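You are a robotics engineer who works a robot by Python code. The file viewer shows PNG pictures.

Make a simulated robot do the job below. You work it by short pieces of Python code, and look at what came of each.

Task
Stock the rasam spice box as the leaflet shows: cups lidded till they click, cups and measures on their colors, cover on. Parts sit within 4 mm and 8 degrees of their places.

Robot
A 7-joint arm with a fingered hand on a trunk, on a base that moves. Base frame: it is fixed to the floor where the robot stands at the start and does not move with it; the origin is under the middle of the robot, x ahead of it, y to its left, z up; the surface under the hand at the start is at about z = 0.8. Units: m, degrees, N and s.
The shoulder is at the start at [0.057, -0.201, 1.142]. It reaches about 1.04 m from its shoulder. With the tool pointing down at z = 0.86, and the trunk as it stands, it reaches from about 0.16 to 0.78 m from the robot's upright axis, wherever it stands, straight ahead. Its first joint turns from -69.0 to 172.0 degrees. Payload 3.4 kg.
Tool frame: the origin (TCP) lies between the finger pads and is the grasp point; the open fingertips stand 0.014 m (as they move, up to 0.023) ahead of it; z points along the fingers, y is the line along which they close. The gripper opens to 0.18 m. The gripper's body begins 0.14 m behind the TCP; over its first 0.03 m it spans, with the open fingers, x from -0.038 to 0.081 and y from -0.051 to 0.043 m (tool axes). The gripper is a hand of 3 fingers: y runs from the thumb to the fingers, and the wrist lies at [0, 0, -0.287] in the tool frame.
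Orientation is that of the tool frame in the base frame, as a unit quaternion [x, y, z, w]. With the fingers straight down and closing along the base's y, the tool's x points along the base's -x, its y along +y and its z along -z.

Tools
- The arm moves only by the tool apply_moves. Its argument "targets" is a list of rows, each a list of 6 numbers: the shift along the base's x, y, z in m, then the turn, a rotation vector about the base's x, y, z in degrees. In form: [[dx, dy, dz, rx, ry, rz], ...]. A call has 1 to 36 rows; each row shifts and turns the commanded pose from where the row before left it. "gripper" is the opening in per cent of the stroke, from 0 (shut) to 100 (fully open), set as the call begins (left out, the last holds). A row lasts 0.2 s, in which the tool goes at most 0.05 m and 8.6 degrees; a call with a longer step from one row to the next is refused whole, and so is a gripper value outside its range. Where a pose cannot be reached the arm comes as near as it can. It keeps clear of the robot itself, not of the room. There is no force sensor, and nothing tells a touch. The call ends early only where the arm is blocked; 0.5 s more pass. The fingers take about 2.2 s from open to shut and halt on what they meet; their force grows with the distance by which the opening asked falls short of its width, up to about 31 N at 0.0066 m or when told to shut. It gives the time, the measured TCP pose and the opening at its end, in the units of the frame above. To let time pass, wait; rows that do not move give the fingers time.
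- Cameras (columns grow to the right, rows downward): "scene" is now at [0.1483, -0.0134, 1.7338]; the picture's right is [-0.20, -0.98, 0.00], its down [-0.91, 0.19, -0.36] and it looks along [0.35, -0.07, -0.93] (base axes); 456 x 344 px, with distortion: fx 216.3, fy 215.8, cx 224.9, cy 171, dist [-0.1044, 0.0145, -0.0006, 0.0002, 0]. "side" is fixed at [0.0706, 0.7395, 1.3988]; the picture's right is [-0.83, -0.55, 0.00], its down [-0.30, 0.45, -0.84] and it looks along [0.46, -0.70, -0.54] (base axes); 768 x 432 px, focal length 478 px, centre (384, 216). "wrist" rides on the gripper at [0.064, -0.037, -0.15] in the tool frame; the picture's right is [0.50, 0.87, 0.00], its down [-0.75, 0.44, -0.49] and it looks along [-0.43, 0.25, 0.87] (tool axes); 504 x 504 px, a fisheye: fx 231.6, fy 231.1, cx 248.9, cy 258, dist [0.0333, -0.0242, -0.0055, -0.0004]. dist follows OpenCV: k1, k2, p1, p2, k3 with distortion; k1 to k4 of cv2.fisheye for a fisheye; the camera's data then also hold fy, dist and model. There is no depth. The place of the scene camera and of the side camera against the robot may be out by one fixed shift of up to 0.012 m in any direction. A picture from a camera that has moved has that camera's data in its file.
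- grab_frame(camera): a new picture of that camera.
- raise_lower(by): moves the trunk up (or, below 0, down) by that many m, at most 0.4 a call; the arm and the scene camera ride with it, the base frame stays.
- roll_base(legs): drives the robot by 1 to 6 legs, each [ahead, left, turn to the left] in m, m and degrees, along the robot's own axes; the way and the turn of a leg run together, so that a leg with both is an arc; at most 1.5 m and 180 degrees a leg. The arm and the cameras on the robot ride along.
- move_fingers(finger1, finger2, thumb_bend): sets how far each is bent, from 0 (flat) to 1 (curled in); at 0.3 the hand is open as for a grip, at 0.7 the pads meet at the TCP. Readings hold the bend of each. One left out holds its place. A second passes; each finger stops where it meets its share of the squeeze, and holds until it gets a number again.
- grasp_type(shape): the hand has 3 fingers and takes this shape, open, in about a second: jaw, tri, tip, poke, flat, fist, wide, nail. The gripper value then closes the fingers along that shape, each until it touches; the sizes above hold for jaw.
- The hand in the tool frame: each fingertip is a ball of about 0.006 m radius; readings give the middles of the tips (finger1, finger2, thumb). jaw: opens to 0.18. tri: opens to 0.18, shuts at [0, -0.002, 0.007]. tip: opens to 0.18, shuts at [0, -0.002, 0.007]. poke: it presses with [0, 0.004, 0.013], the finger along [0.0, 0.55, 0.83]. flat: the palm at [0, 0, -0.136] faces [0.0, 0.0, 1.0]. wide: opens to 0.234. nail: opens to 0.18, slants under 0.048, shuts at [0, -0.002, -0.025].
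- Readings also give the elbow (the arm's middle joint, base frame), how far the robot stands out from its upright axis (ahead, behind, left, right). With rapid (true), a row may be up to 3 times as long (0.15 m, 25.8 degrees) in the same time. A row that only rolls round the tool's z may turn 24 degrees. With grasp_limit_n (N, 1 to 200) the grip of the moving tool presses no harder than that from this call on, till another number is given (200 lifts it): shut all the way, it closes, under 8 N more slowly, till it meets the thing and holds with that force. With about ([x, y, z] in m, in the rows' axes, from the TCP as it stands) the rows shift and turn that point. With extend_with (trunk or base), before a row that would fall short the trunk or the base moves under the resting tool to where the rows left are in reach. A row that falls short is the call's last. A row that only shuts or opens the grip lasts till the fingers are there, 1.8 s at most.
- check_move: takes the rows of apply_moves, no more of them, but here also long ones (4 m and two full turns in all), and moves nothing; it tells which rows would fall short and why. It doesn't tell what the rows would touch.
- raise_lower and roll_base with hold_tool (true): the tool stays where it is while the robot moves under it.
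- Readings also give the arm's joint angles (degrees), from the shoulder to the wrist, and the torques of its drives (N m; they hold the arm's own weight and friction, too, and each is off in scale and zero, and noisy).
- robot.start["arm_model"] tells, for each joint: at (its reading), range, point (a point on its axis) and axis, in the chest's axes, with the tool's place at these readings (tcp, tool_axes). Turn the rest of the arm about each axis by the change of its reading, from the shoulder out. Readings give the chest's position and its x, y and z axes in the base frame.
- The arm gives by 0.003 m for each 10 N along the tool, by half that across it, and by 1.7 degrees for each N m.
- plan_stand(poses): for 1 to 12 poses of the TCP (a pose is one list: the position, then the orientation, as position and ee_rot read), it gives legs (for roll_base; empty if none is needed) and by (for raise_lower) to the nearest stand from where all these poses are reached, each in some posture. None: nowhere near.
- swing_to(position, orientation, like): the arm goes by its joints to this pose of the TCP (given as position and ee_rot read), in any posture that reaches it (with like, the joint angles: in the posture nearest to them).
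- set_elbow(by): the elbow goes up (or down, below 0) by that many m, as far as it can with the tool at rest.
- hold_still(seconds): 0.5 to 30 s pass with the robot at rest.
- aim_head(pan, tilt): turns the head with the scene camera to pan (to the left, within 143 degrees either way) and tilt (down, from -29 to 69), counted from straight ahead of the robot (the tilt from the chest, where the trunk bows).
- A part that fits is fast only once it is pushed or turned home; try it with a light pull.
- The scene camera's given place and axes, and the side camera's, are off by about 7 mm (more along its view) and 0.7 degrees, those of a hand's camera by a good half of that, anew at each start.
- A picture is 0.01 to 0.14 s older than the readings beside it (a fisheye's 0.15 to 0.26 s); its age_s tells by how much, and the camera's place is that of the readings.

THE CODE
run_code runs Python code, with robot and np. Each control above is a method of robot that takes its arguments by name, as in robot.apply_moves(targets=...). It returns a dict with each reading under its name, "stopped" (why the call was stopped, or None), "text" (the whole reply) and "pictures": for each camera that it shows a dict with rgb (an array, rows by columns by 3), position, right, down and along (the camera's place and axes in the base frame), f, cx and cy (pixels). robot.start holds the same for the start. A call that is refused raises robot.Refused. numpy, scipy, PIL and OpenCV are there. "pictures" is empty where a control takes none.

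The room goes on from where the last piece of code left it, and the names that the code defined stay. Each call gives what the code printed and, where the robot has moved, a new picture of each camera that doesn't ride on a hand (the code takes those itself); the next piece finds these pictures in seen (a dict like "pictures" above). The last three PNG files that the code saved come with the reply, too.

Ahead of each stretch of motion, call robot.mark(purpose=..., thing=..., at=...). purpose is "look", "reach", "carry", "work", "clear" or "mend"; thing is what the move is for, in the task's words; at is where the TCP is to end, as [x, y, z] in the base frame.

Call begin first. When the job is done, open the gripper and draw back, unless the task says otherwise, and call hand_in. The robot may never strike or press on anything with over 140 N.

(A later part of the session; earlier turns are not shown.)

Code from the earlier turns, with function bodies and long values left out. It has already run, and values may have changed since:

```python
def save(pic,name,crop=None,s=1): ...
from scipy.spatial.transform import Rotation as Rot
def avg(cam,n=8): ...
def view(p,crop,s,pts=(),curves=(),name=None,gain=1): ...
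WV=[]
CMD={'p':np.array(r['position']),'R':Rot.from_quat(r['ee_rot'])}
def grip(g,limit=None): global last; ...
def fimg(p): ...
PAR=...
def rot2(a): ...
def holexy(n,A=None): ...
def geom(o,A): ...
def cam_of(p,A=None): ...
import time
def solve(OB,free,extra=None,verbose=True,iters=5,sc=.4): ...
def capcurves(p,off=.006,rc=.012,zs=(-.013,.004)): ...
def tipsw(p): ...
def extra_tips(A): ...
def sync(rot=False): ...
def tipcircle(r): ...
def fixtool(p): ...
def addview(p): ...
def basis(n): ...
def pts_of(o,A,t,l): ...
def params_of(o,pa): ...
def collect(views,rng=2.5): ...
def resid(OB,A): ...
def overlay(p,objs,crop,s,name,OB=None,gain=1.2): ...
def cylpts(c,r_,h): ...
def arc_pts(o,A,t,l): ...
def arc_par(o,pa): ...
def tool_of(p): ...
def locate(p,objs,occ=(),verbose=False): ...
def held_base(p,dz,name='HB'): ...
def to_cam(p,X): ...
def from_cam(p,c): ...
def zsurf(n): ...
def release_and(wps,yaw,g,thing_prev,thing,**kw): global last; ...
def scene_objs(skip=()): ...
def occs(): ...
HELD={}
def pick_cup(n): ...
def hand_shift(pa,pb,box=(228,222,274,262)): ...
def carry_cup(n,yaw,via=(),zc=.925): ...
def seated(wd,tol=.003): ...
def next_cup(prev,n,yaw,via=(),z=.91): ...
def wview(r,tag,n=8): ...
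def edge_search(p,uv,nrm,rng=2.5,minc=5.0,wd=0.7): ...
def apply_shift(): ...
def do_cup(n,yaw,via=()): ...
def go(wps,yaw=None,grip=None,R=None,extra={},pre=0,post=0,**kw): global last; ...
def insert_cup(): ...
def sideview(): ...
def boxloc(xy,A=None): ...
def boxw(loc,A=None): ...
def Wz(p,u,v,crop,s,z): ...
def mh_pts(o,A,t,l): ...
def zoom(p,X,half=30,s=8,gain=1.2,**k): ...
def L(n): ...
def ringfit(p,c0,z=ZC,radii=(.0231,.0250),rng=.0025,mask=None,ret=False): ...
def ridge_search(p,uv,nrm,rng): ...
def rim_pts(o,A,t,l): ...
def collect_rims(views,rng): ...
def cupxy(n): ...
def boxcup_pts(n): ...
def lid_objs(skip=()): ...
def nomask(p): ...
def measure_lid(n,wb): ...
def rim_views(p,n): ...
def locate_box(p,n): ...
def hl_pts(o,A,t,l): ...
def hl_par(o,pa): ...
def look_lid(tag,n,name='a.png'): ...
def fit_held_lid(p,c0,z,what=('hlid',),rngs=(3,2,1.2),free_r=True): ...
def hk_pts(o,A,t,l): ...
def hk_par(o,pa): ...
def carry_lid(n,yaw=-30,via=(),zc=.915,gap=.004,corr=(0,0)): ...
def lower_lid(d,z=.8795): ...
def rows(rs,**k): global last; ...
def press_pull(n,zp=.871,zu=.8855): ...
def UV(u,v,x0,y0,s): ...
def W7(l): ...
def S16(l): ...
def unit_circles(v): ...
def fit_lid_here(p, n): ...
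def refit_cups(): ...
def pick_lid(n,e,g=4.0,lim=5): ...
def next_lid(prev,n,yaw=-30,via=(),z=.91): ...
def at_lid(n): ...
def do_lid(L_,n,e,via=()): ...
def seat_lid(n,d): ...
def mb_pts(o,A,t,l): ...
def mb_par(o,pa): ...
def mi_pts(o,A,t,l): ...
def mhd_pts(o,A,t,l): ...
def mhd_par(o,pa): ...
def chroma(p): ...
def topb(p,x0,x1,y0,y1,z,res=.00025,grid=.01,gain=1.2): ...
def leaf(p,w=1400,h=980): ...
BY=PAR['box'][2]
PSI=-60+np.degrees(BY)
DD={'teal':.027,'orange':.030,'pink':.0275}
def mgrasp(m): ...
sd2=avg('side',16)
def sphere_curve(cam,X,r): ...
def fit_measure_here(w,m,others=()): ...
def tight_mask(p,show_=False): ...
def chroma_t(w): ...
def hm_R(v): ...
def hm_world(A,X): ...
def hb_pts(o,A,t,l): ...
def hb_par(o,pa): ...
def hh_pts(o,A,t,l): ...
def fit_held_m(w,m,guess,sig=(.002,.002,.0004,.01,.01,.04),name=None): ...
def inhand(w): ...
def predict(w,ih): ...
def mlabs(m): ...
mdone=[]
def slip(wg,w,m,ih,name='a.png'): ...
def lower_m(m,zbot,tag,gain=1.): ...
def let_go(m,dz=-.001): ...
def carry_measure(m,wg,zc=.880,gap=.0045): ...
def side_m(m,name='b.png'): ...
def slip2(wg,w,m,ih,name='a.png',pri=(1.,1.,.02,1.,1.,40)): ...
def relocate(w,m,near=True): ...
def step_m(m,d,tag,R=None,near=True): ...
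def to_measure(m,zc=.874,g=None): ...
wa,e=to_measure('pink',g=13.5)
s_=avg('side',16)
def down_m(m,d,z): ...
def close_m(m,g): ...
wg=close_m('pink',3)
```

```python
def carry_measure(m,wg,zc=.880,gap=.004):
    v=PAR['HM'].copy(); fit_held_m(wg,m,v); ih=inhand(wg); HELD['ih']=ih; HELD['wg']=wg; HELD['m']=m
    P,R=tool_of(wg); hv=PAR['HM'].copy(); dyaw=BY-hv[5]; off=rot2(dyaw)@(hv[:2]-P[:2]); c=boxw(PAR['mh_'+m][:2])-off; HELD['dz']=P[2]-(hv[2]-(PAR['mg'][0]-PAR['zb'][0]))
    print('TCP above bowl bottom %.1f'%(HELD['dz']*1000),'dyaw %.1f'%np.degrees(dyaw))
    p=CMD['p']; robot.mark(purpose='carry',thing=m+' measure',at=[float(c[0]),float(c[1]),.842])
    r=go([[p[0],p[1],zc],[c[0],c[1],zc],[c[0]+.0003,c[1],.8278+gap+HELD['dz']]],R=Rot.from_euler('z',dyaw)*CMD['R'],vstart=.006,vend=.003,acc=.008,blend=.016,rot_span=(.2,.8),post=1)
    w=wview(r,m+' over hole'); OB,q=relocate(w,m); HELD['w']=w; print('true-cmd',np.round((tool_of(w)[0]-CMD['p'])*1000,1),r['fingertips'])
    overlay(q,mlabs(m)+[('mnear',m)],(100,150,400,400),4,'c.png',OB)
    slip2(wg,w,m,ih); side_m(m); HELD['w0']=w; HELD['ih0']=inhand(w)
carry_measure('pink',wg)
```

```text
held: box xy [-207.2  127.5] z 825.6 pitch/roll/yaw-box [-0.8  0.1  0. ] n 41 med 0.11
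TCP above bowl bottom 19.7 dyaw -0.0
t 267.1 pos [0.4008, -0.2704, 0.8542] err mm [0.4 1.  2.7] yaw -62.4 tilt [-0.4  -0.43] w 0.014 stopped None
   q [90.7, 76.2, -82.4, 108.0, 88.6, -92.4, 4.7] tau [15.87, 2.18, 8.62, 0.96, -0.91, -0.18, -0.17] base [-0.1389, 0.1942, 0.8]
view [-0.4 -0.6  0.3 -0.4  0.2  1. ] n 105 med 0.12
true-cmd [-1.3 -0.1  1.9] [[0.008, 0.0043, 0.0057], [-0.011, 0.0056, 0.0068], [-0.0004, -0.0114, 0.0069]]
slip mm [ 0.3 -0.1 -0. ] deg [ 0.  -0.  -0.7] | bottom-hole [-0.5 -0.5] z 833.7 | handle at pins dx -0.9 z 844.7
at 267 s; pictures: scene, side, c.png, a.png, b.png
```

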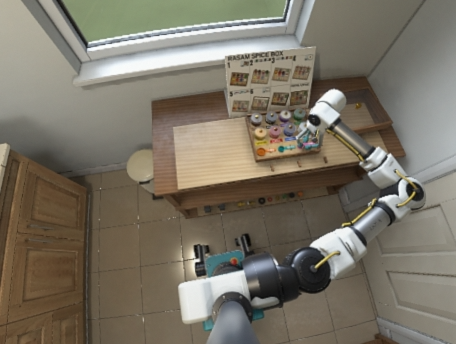

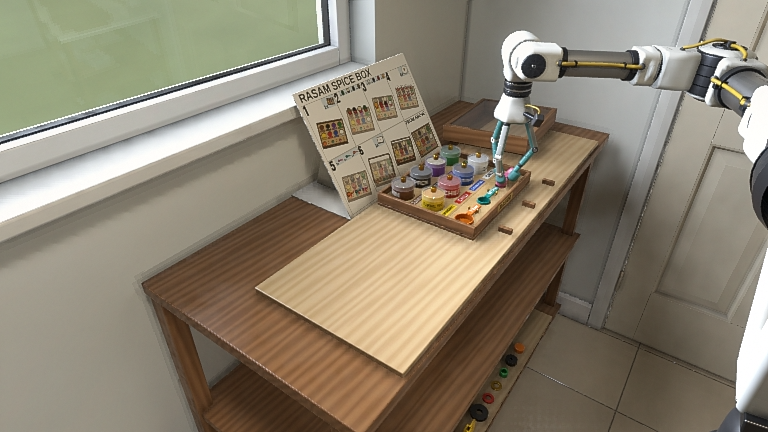

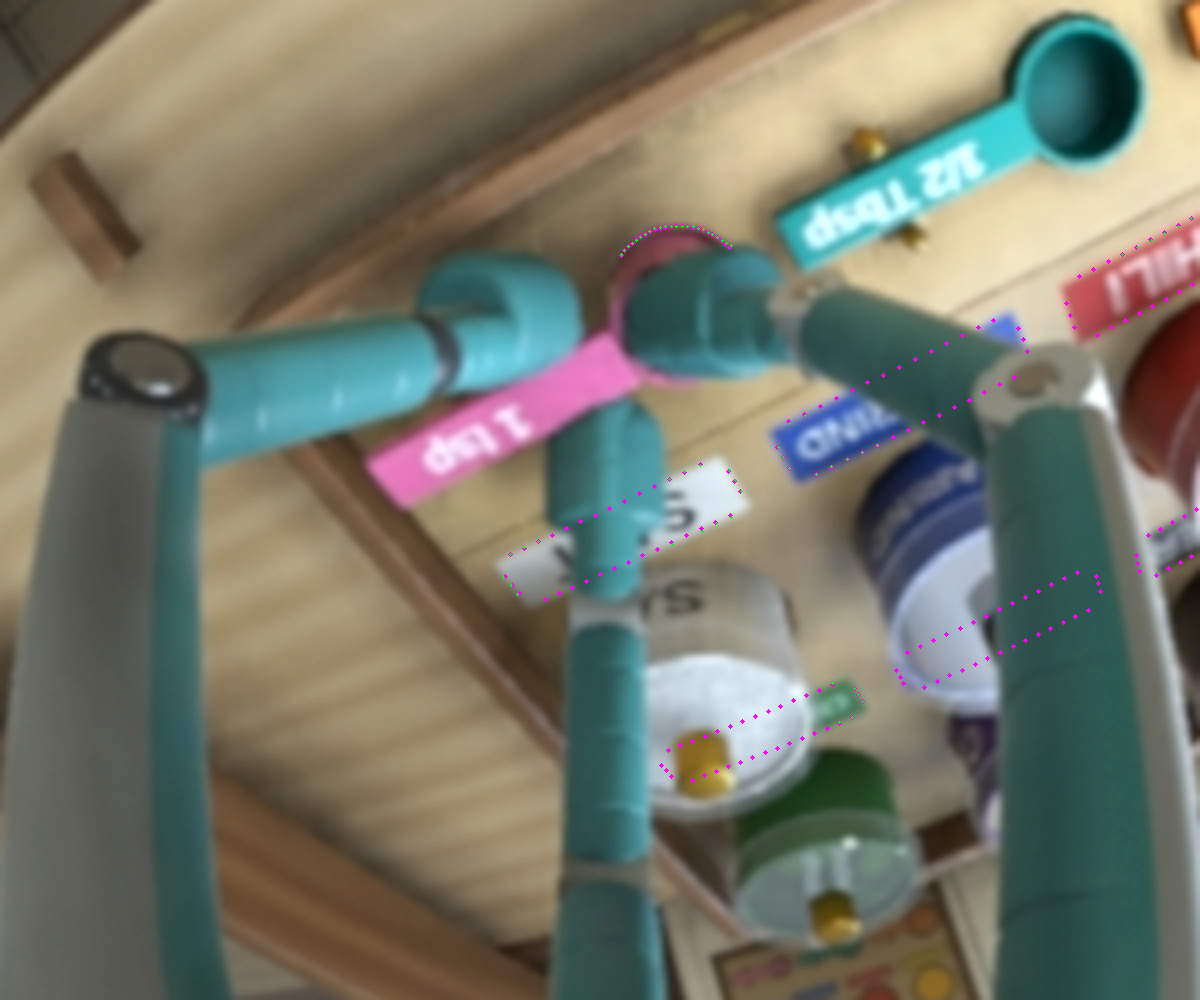

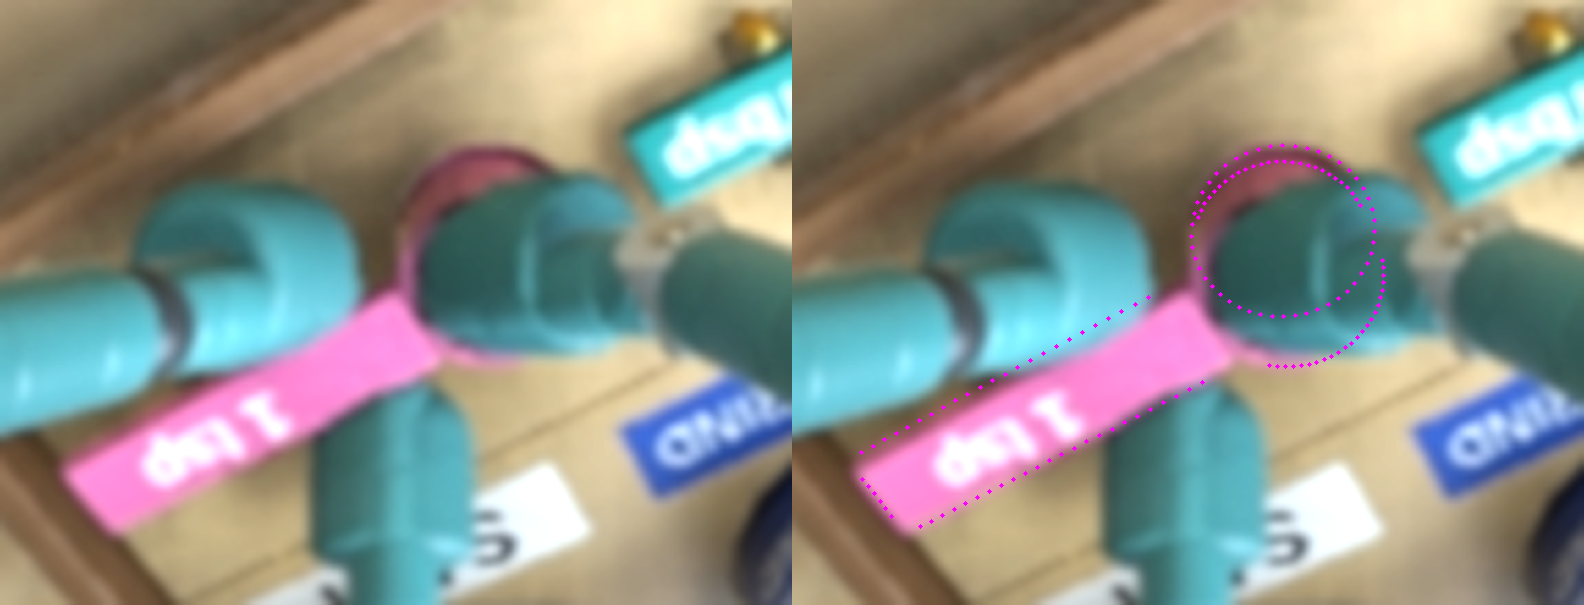

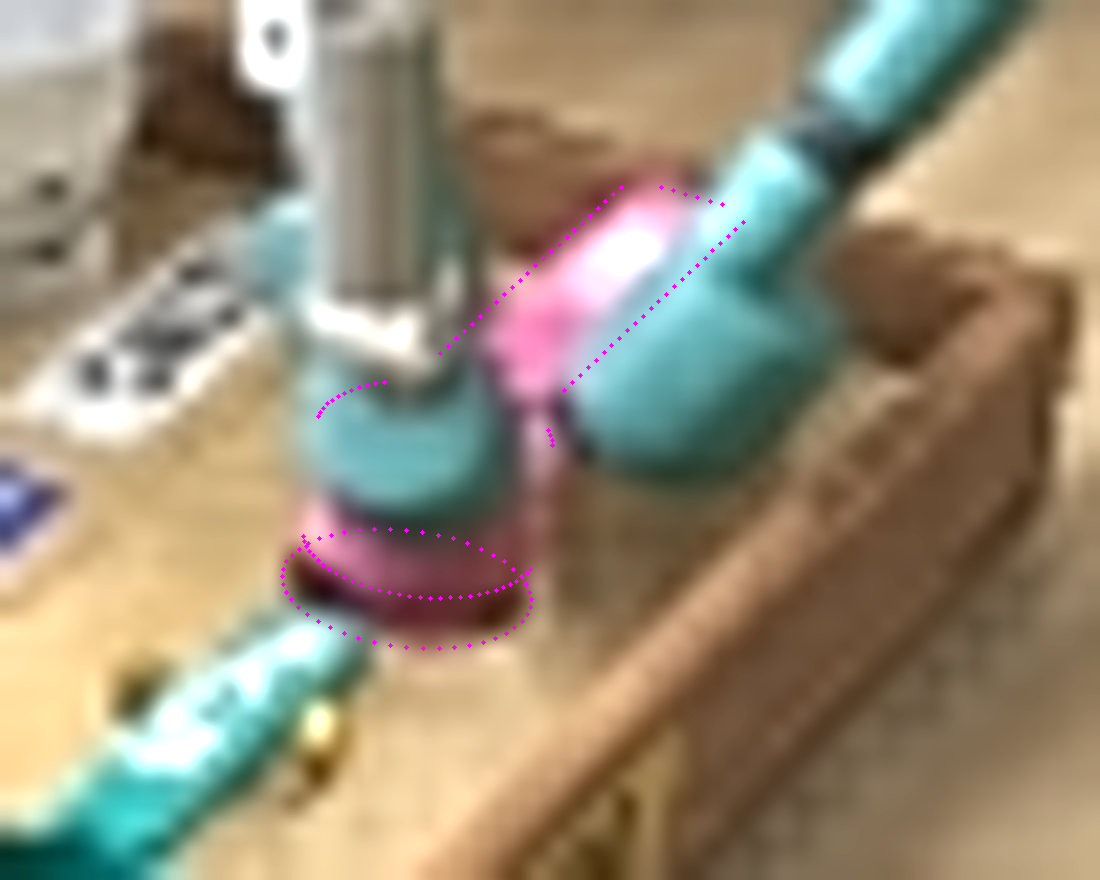

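```python
w1=step_m('pink',[.0005,.0003,-.0046],'at mouth',near=False)
```

```text
t 268.0 pos [0.3982, -0.2693, 0.8488] err mm [-2.7  1.8  1.9] yaw -62.4 tilt [-0.34 -0.33] w 0.014 stopped None
   q [90.2, 76.0, -82.5, 108.0, 88.2, -91.8, 4.9] tau [15.66, 2.46, 9.06, 0.8, -0.92, -0.19, -0.21] base [-0.1389, 0.1942, 0.8]
view [-0.4  0.7  0.1  0.7  0.4  0.2] n 85 med 0.20
true [ 0.4002 -0.2704  0.8475] true-cmd [-0.7  0.7  0.6] [[0.008, 0.0043, 0.0057], [-0.011, 0.0056, 0.0068], [-0.0004, -0.0114, 0.0069]]
slip mm [-0.5 -0.2 -0. ] deg [ 0.  0. -1.] | bottom-hole [0.6 0.4] z 827.8 | handle at pins dx -0.6 z 838.7
at 268 s; pictures: scene, side, a.png, b.png
```

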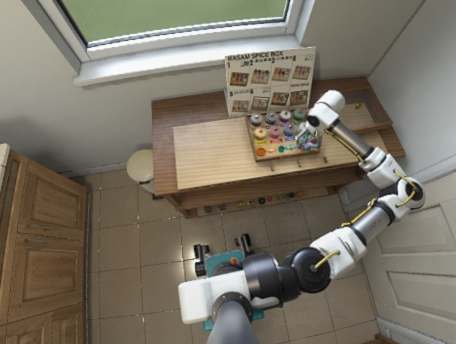

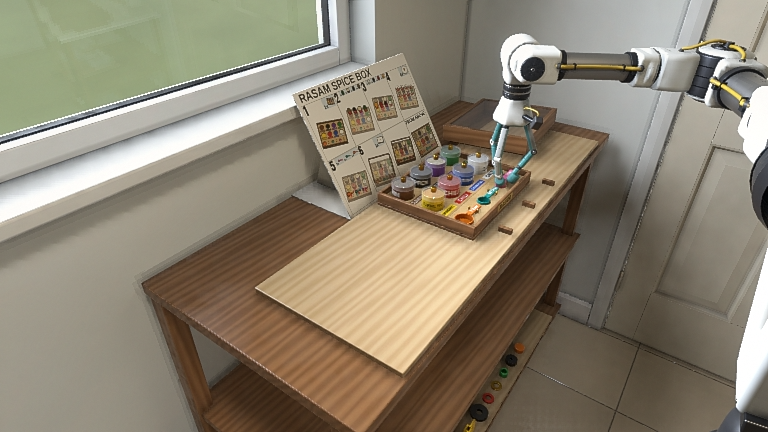

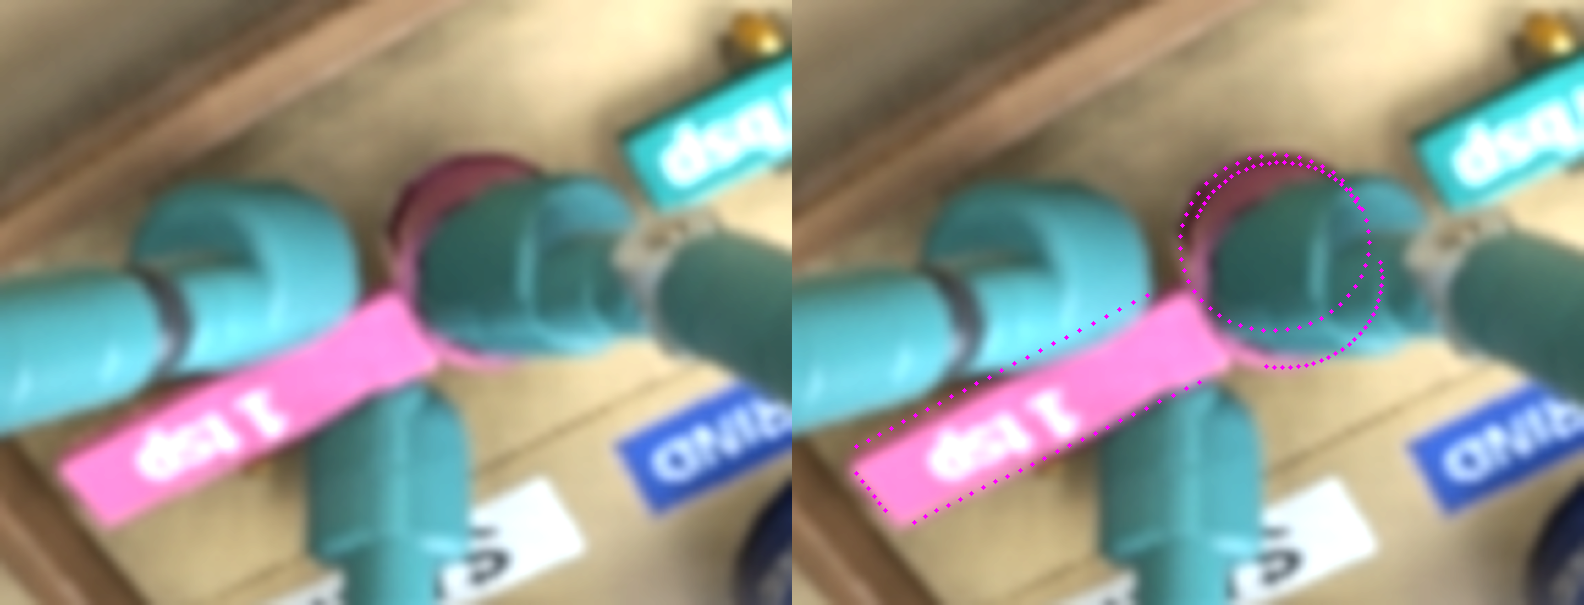

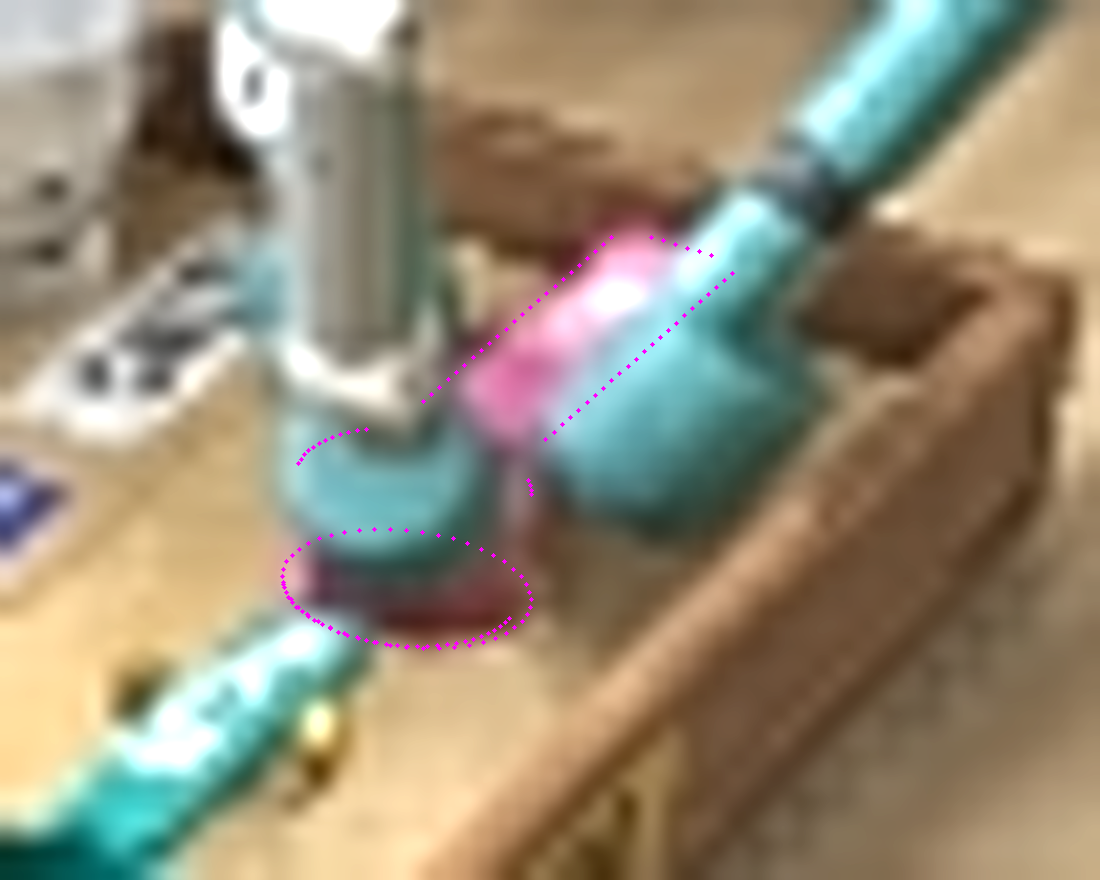

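```python
r=rows([[-.0004,-.0003,-.0006],[0,0,-.0015],[0,0,-.0018],[0,0,-.0016],[0,0,0]])
w2=wview(r,'pink in'); relocate(w2,'pink',False); HELD['wl']=w2; print('true',np.round(tool_of(w2)[0],4),np.round(CMD['p'],4),r['fingertips'])
slip2(w1,w2,'pink',inhand(w1)); side_m('pink')
```

```text
t 269.1 pos [0.399, -0.2691, 0.8434] err mm [-1.5  2.3  2. ] yaw -62.4 tilt [-0.34 -0.33] w 0.0153 stopped None
   q [89.6, 76.2, -82.7, 108.1, 87.9, -91.1, 4.8] tau [14.56, 2.74, 8.12, 0.74, -0.84, -0.19, -0.24] base [-0.1389, 0.1942, 0.8]
view [-1.   0.1  1.   0.   1.1 -0.1] n 86 med 0.20
true [ 0.3993 -0.2711  0.8422] [ 0.4005 -0.2714  0.8414] [[0.008, 0.0043, 0.0057], [-0.0108, 0.0058, 0.0063], [-0.0004, -0.0114, 0.0069]]
slip mm [-0. -0.  0.] deg [0.  0.  0.2] | bottom-hole [-0.4 -0.3] z 822.4 | handle at pins dx -1.5 z 833.5
at 269 s; pictures: scene, side, a.png, b.png
```

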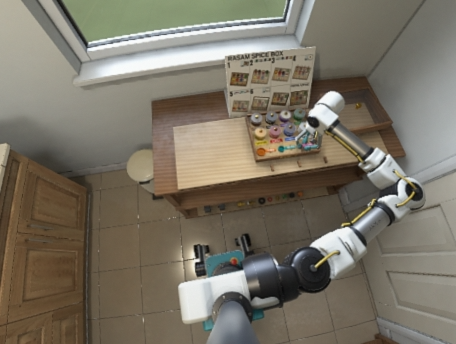

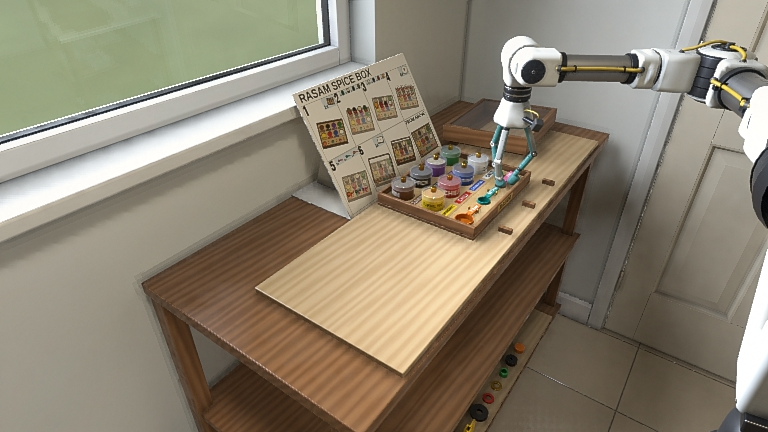

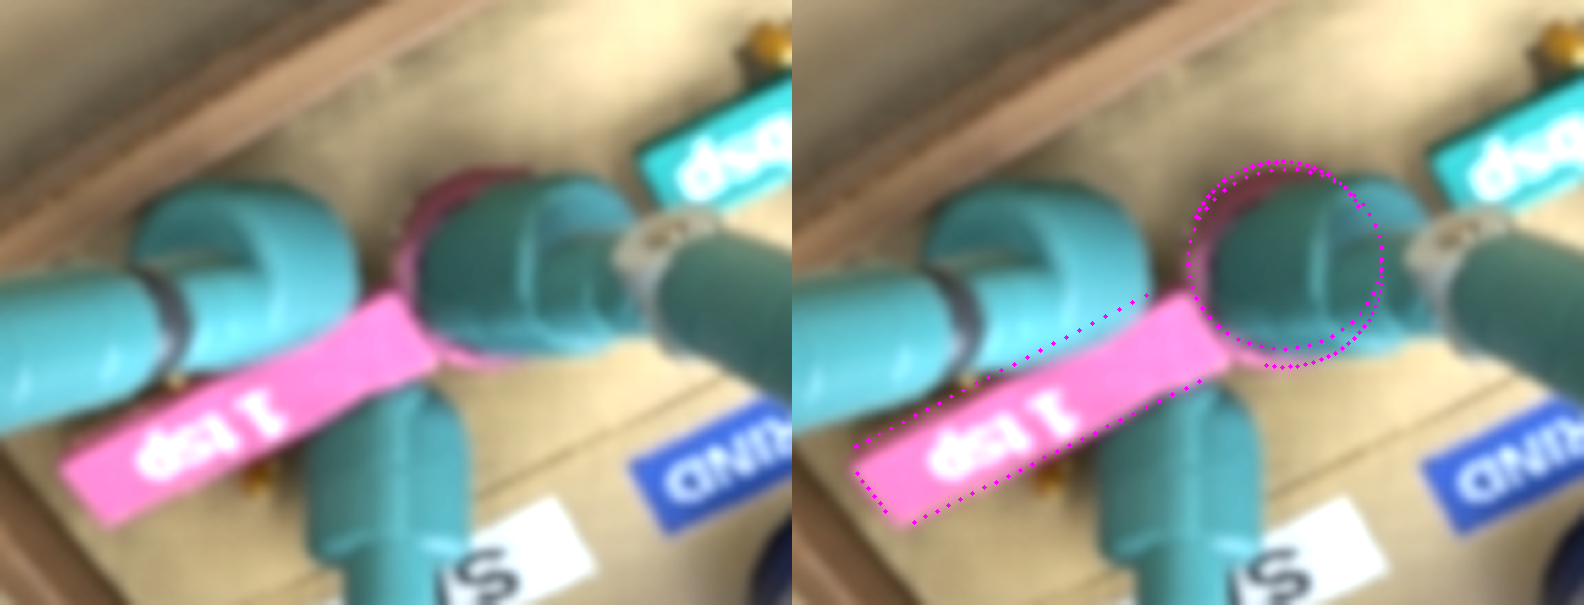

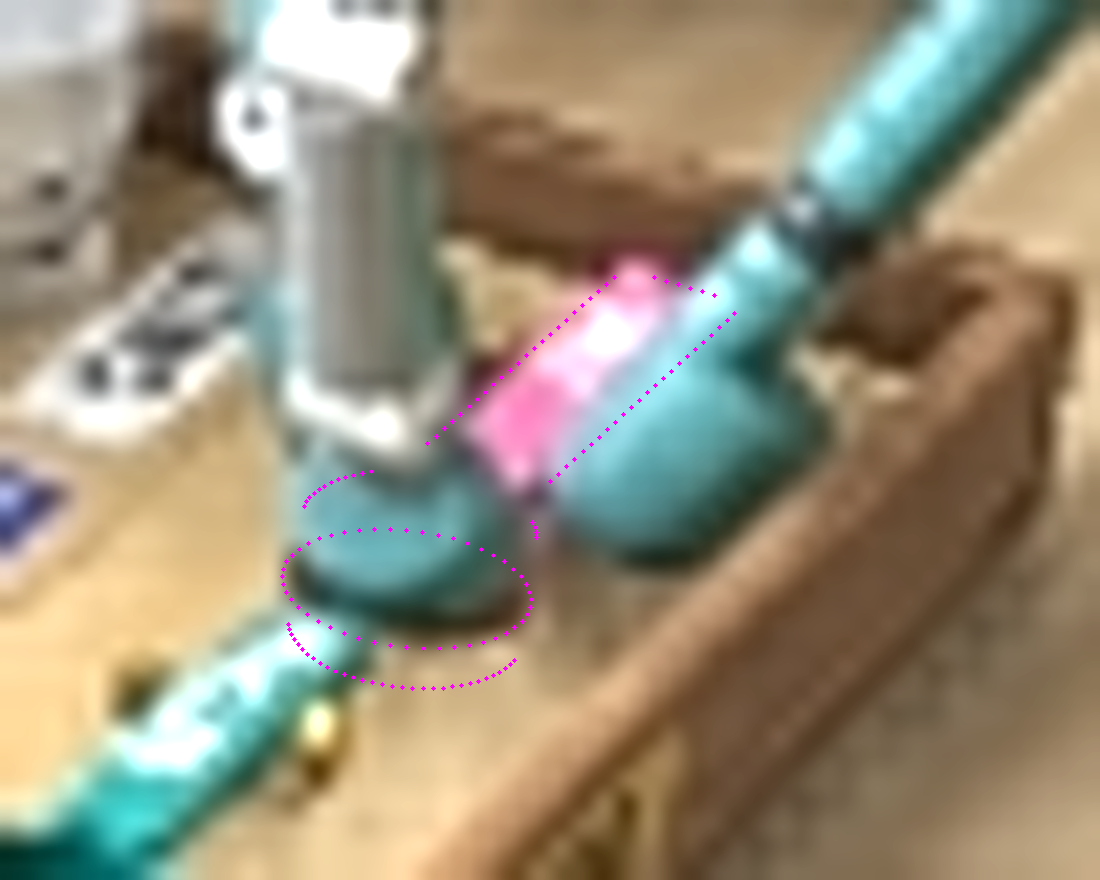

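```python
def let_go(m,g):
    robot.mark(purpose='clear',thing=m+' measure',at=[float(x) for x in CMD['p']+[0,0,.06]]); r=grip(g)
    w=wview(r,m+' let go'); relocate(w,m,False); c=boxw(PAR['mh_'+m][:2]); PAR['HM']=np.r_[c,.8325,0,0,BY]
    save(np.hstack([view(cam_of(HELD['wl']),(170,190,310,300),5,gain=1.3),overlay(w,[('hbowl',m),('hhand',m)],(170,190,310,300),5,None,gain=1.3)]),'a.png'); side_m(m); return w
wl=let_go('pink',12)
```

```text
t 270.1 pos [0.399, -0.2702, 0.8436] err mm [-1.5  1.2  2.2] yaw -62.4 tilt [-0.34 -0.33] w 0.0212 stopped None
   q [89.6, 76.1, -82.7, 107.9, 87.9, -91.1, 4.7] tau [14.48, 3.67, 8.69, 0.47, -0.78, -0.23, -0.21] base [-0.1389, 0.1942, 0.8]
   tips [[0.0123, 0.0059, 0.0067], [-0.0125, 0.0071, 0.006], [-0.0005, -0.0148, 0.0051]]
view [ 0.1 -0.1  0.9 -0.1  0.3  0.1] n 85 med 0.20
at 270 s; pictures: scene, side, a.png, b.png
```

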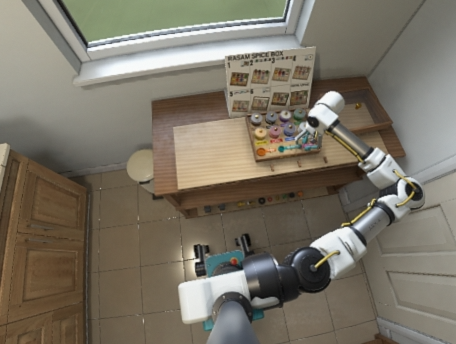

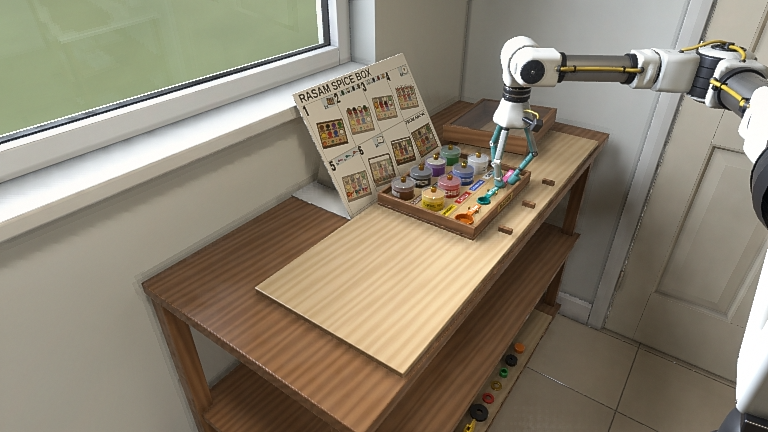

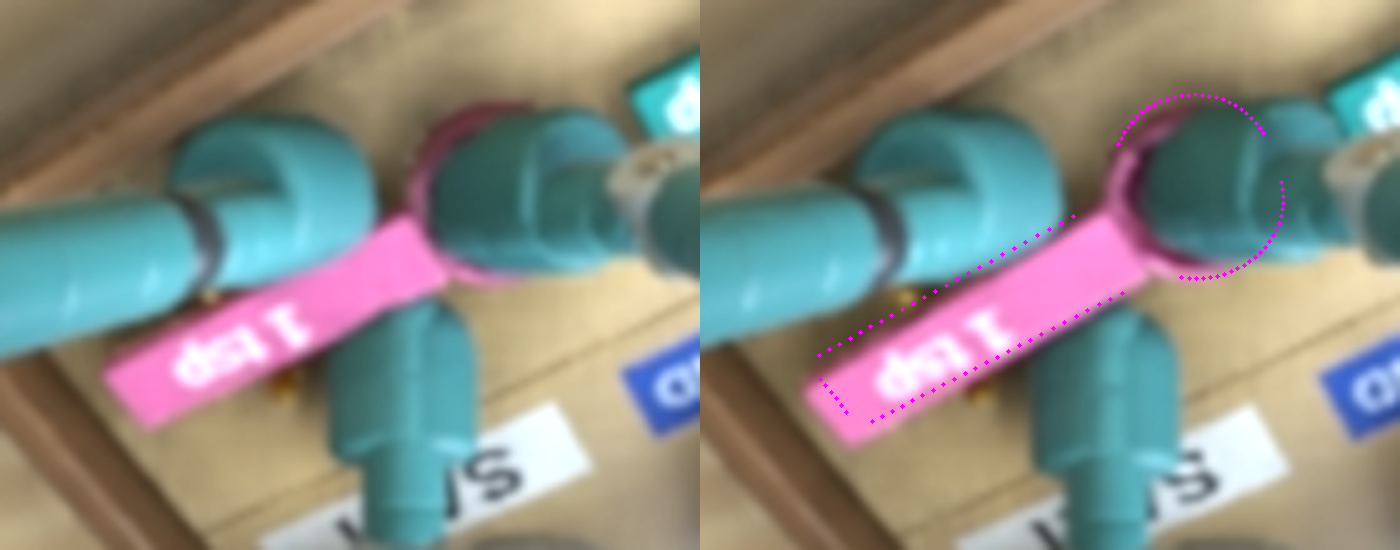

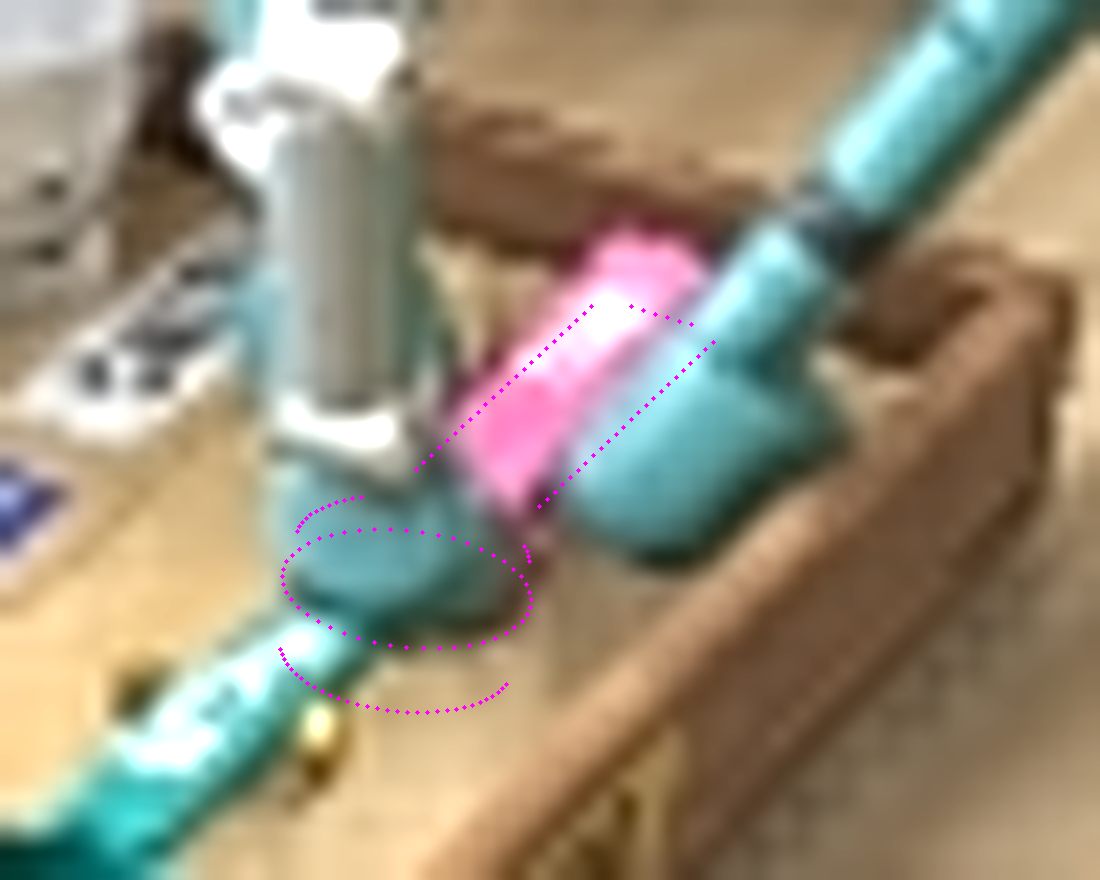

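```python
time.sleep(1.0); m='pink'
w=avg('wrist',8); w['tag']=wl['tag']
save(np.hstack([view(cam_of(wl),(170,190,310,300),5,gain=1.3),overlay(w,[('hbowl',m),('hhand',m)],(170,190,310,300),5,None,gain=1.3)]),'a.png'); side_m(m)
```

```text
at 270 s; pictures: a.png, b.png
```

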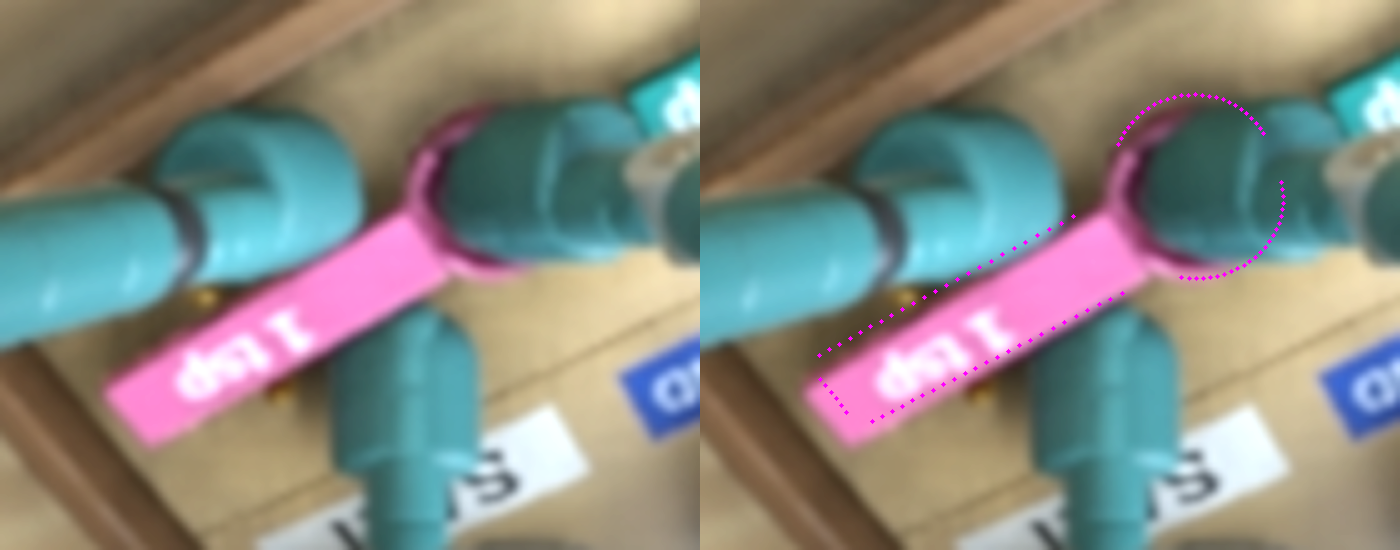

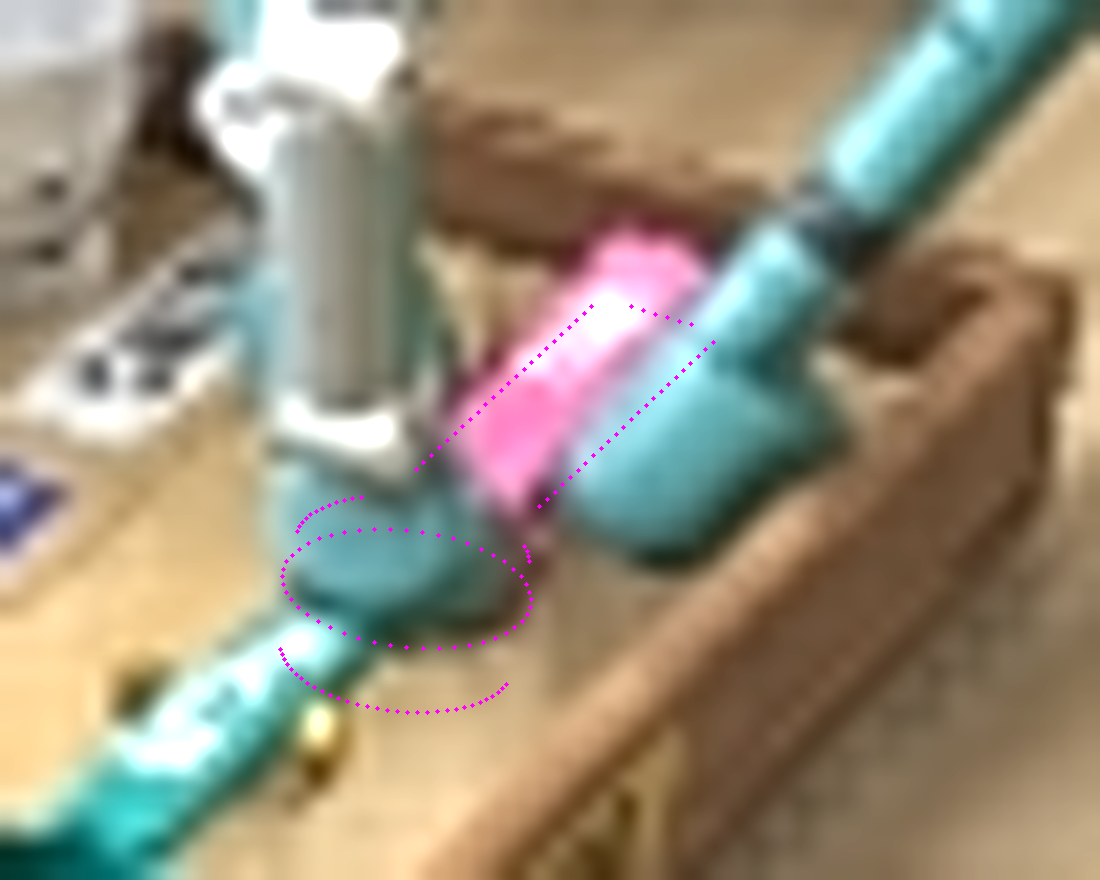

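```python
HELD['wl']=wl; wl=let_go('pink',15.5)
```

```text
t 271.3 pos [0.3979, -0.2701, 0.8428] err mm [-2.6  1.3  1.4] yaw -62.4 tilt [-0.4  -0.43] w 0.0245 stopped None
   q [89.6, 76.1, -82.7, 107.9, 87.9, -91.1, 4.7] tau [15.34, 3.04, 8.59, 1.29, -0.69, -0.2, -0.22] base [-0.1389, 0.1942, 0.8]
   tips [[0.0106, 0.006, 0.0051], [-0.0126, 0.0071, 0.0053], [0.0006, -0.0166, 0.0056]]
view [ 0.2  0.3  0.1  0.3 -0.2  0. ] n 85 med 0.19
at 271 s; pictures: scene, side, a.png, b.png
```

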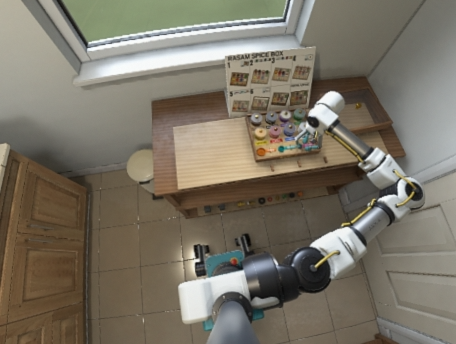

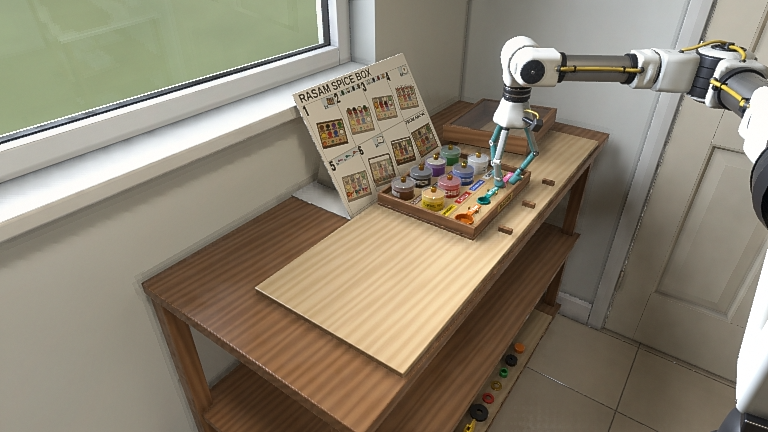

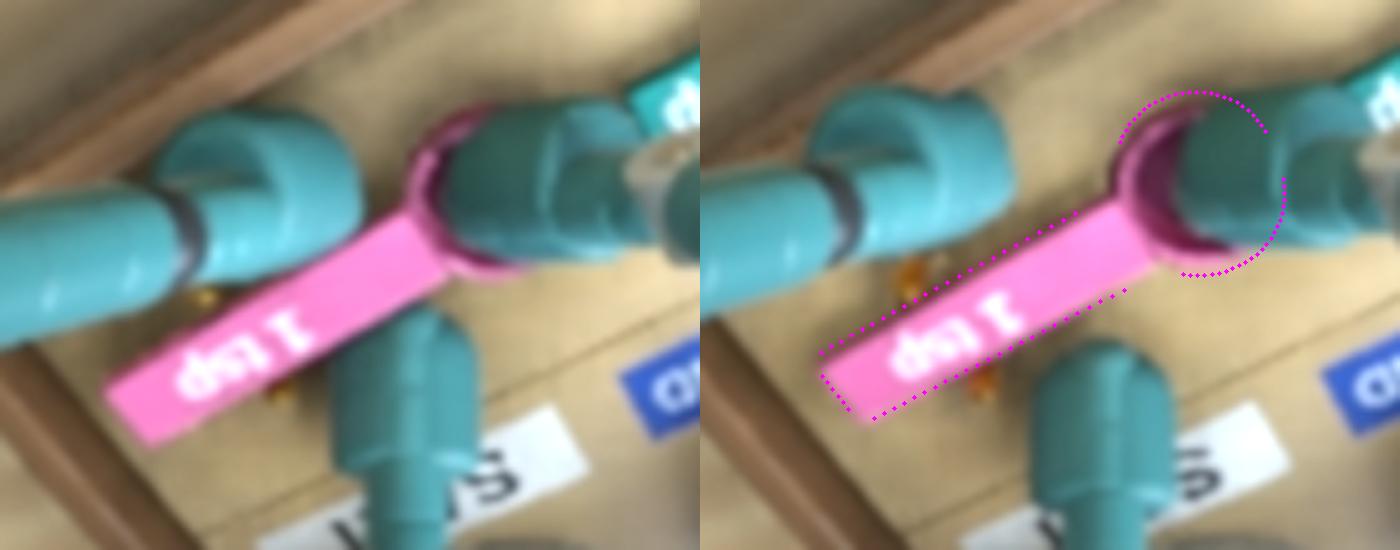

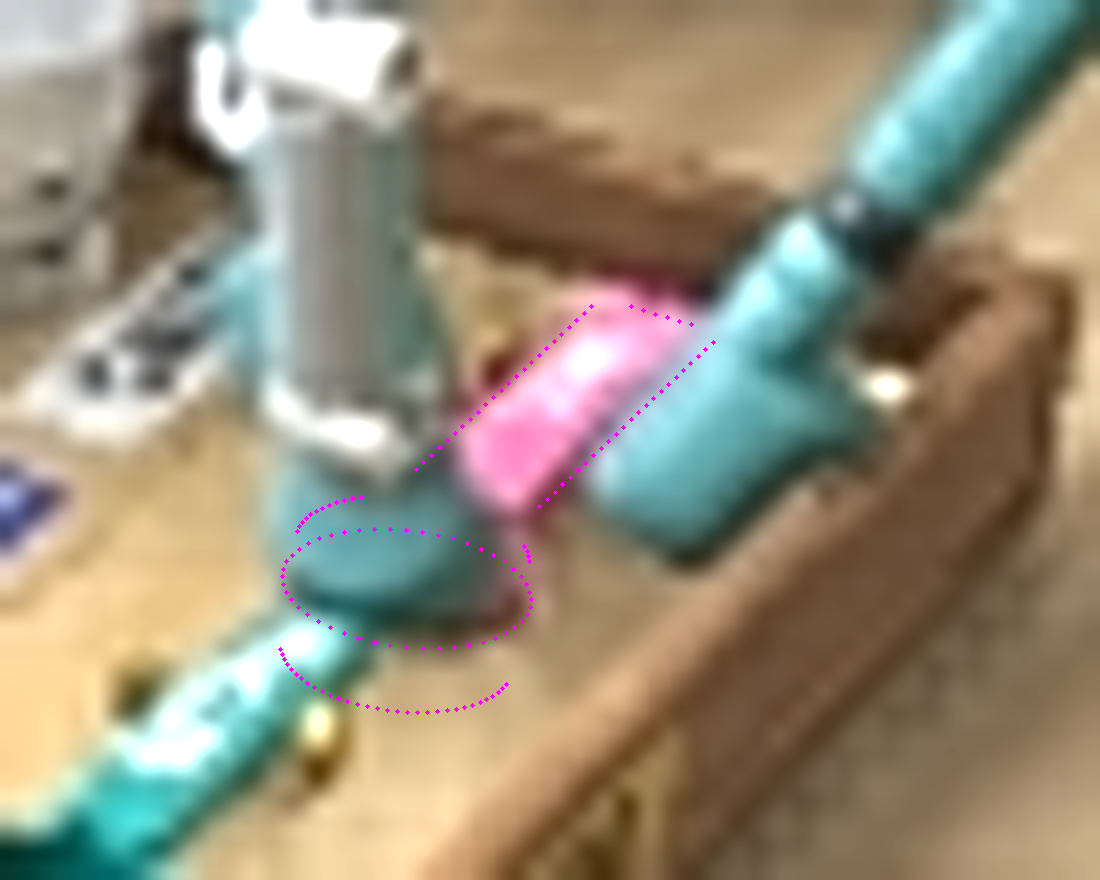

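```python
mdone.append('pink')
sd3=avg('side',24); sc3=avg('scene',16)
view(cam_of(sd2),(430,85,570,175),9,name='a.png',gain=1.3)
view(cam_of(sd3),(365,150,545,255),7,name='b.png',gain=1.2)
ims=[view(cam_of(WV[i]),(0,100,260,460),2.4,gain=1.5) for i in (19,76)]; save(np.hstack(ims),'c.png')
```

```text
at 271 s; pictures: a.png, b.png, c.png
```

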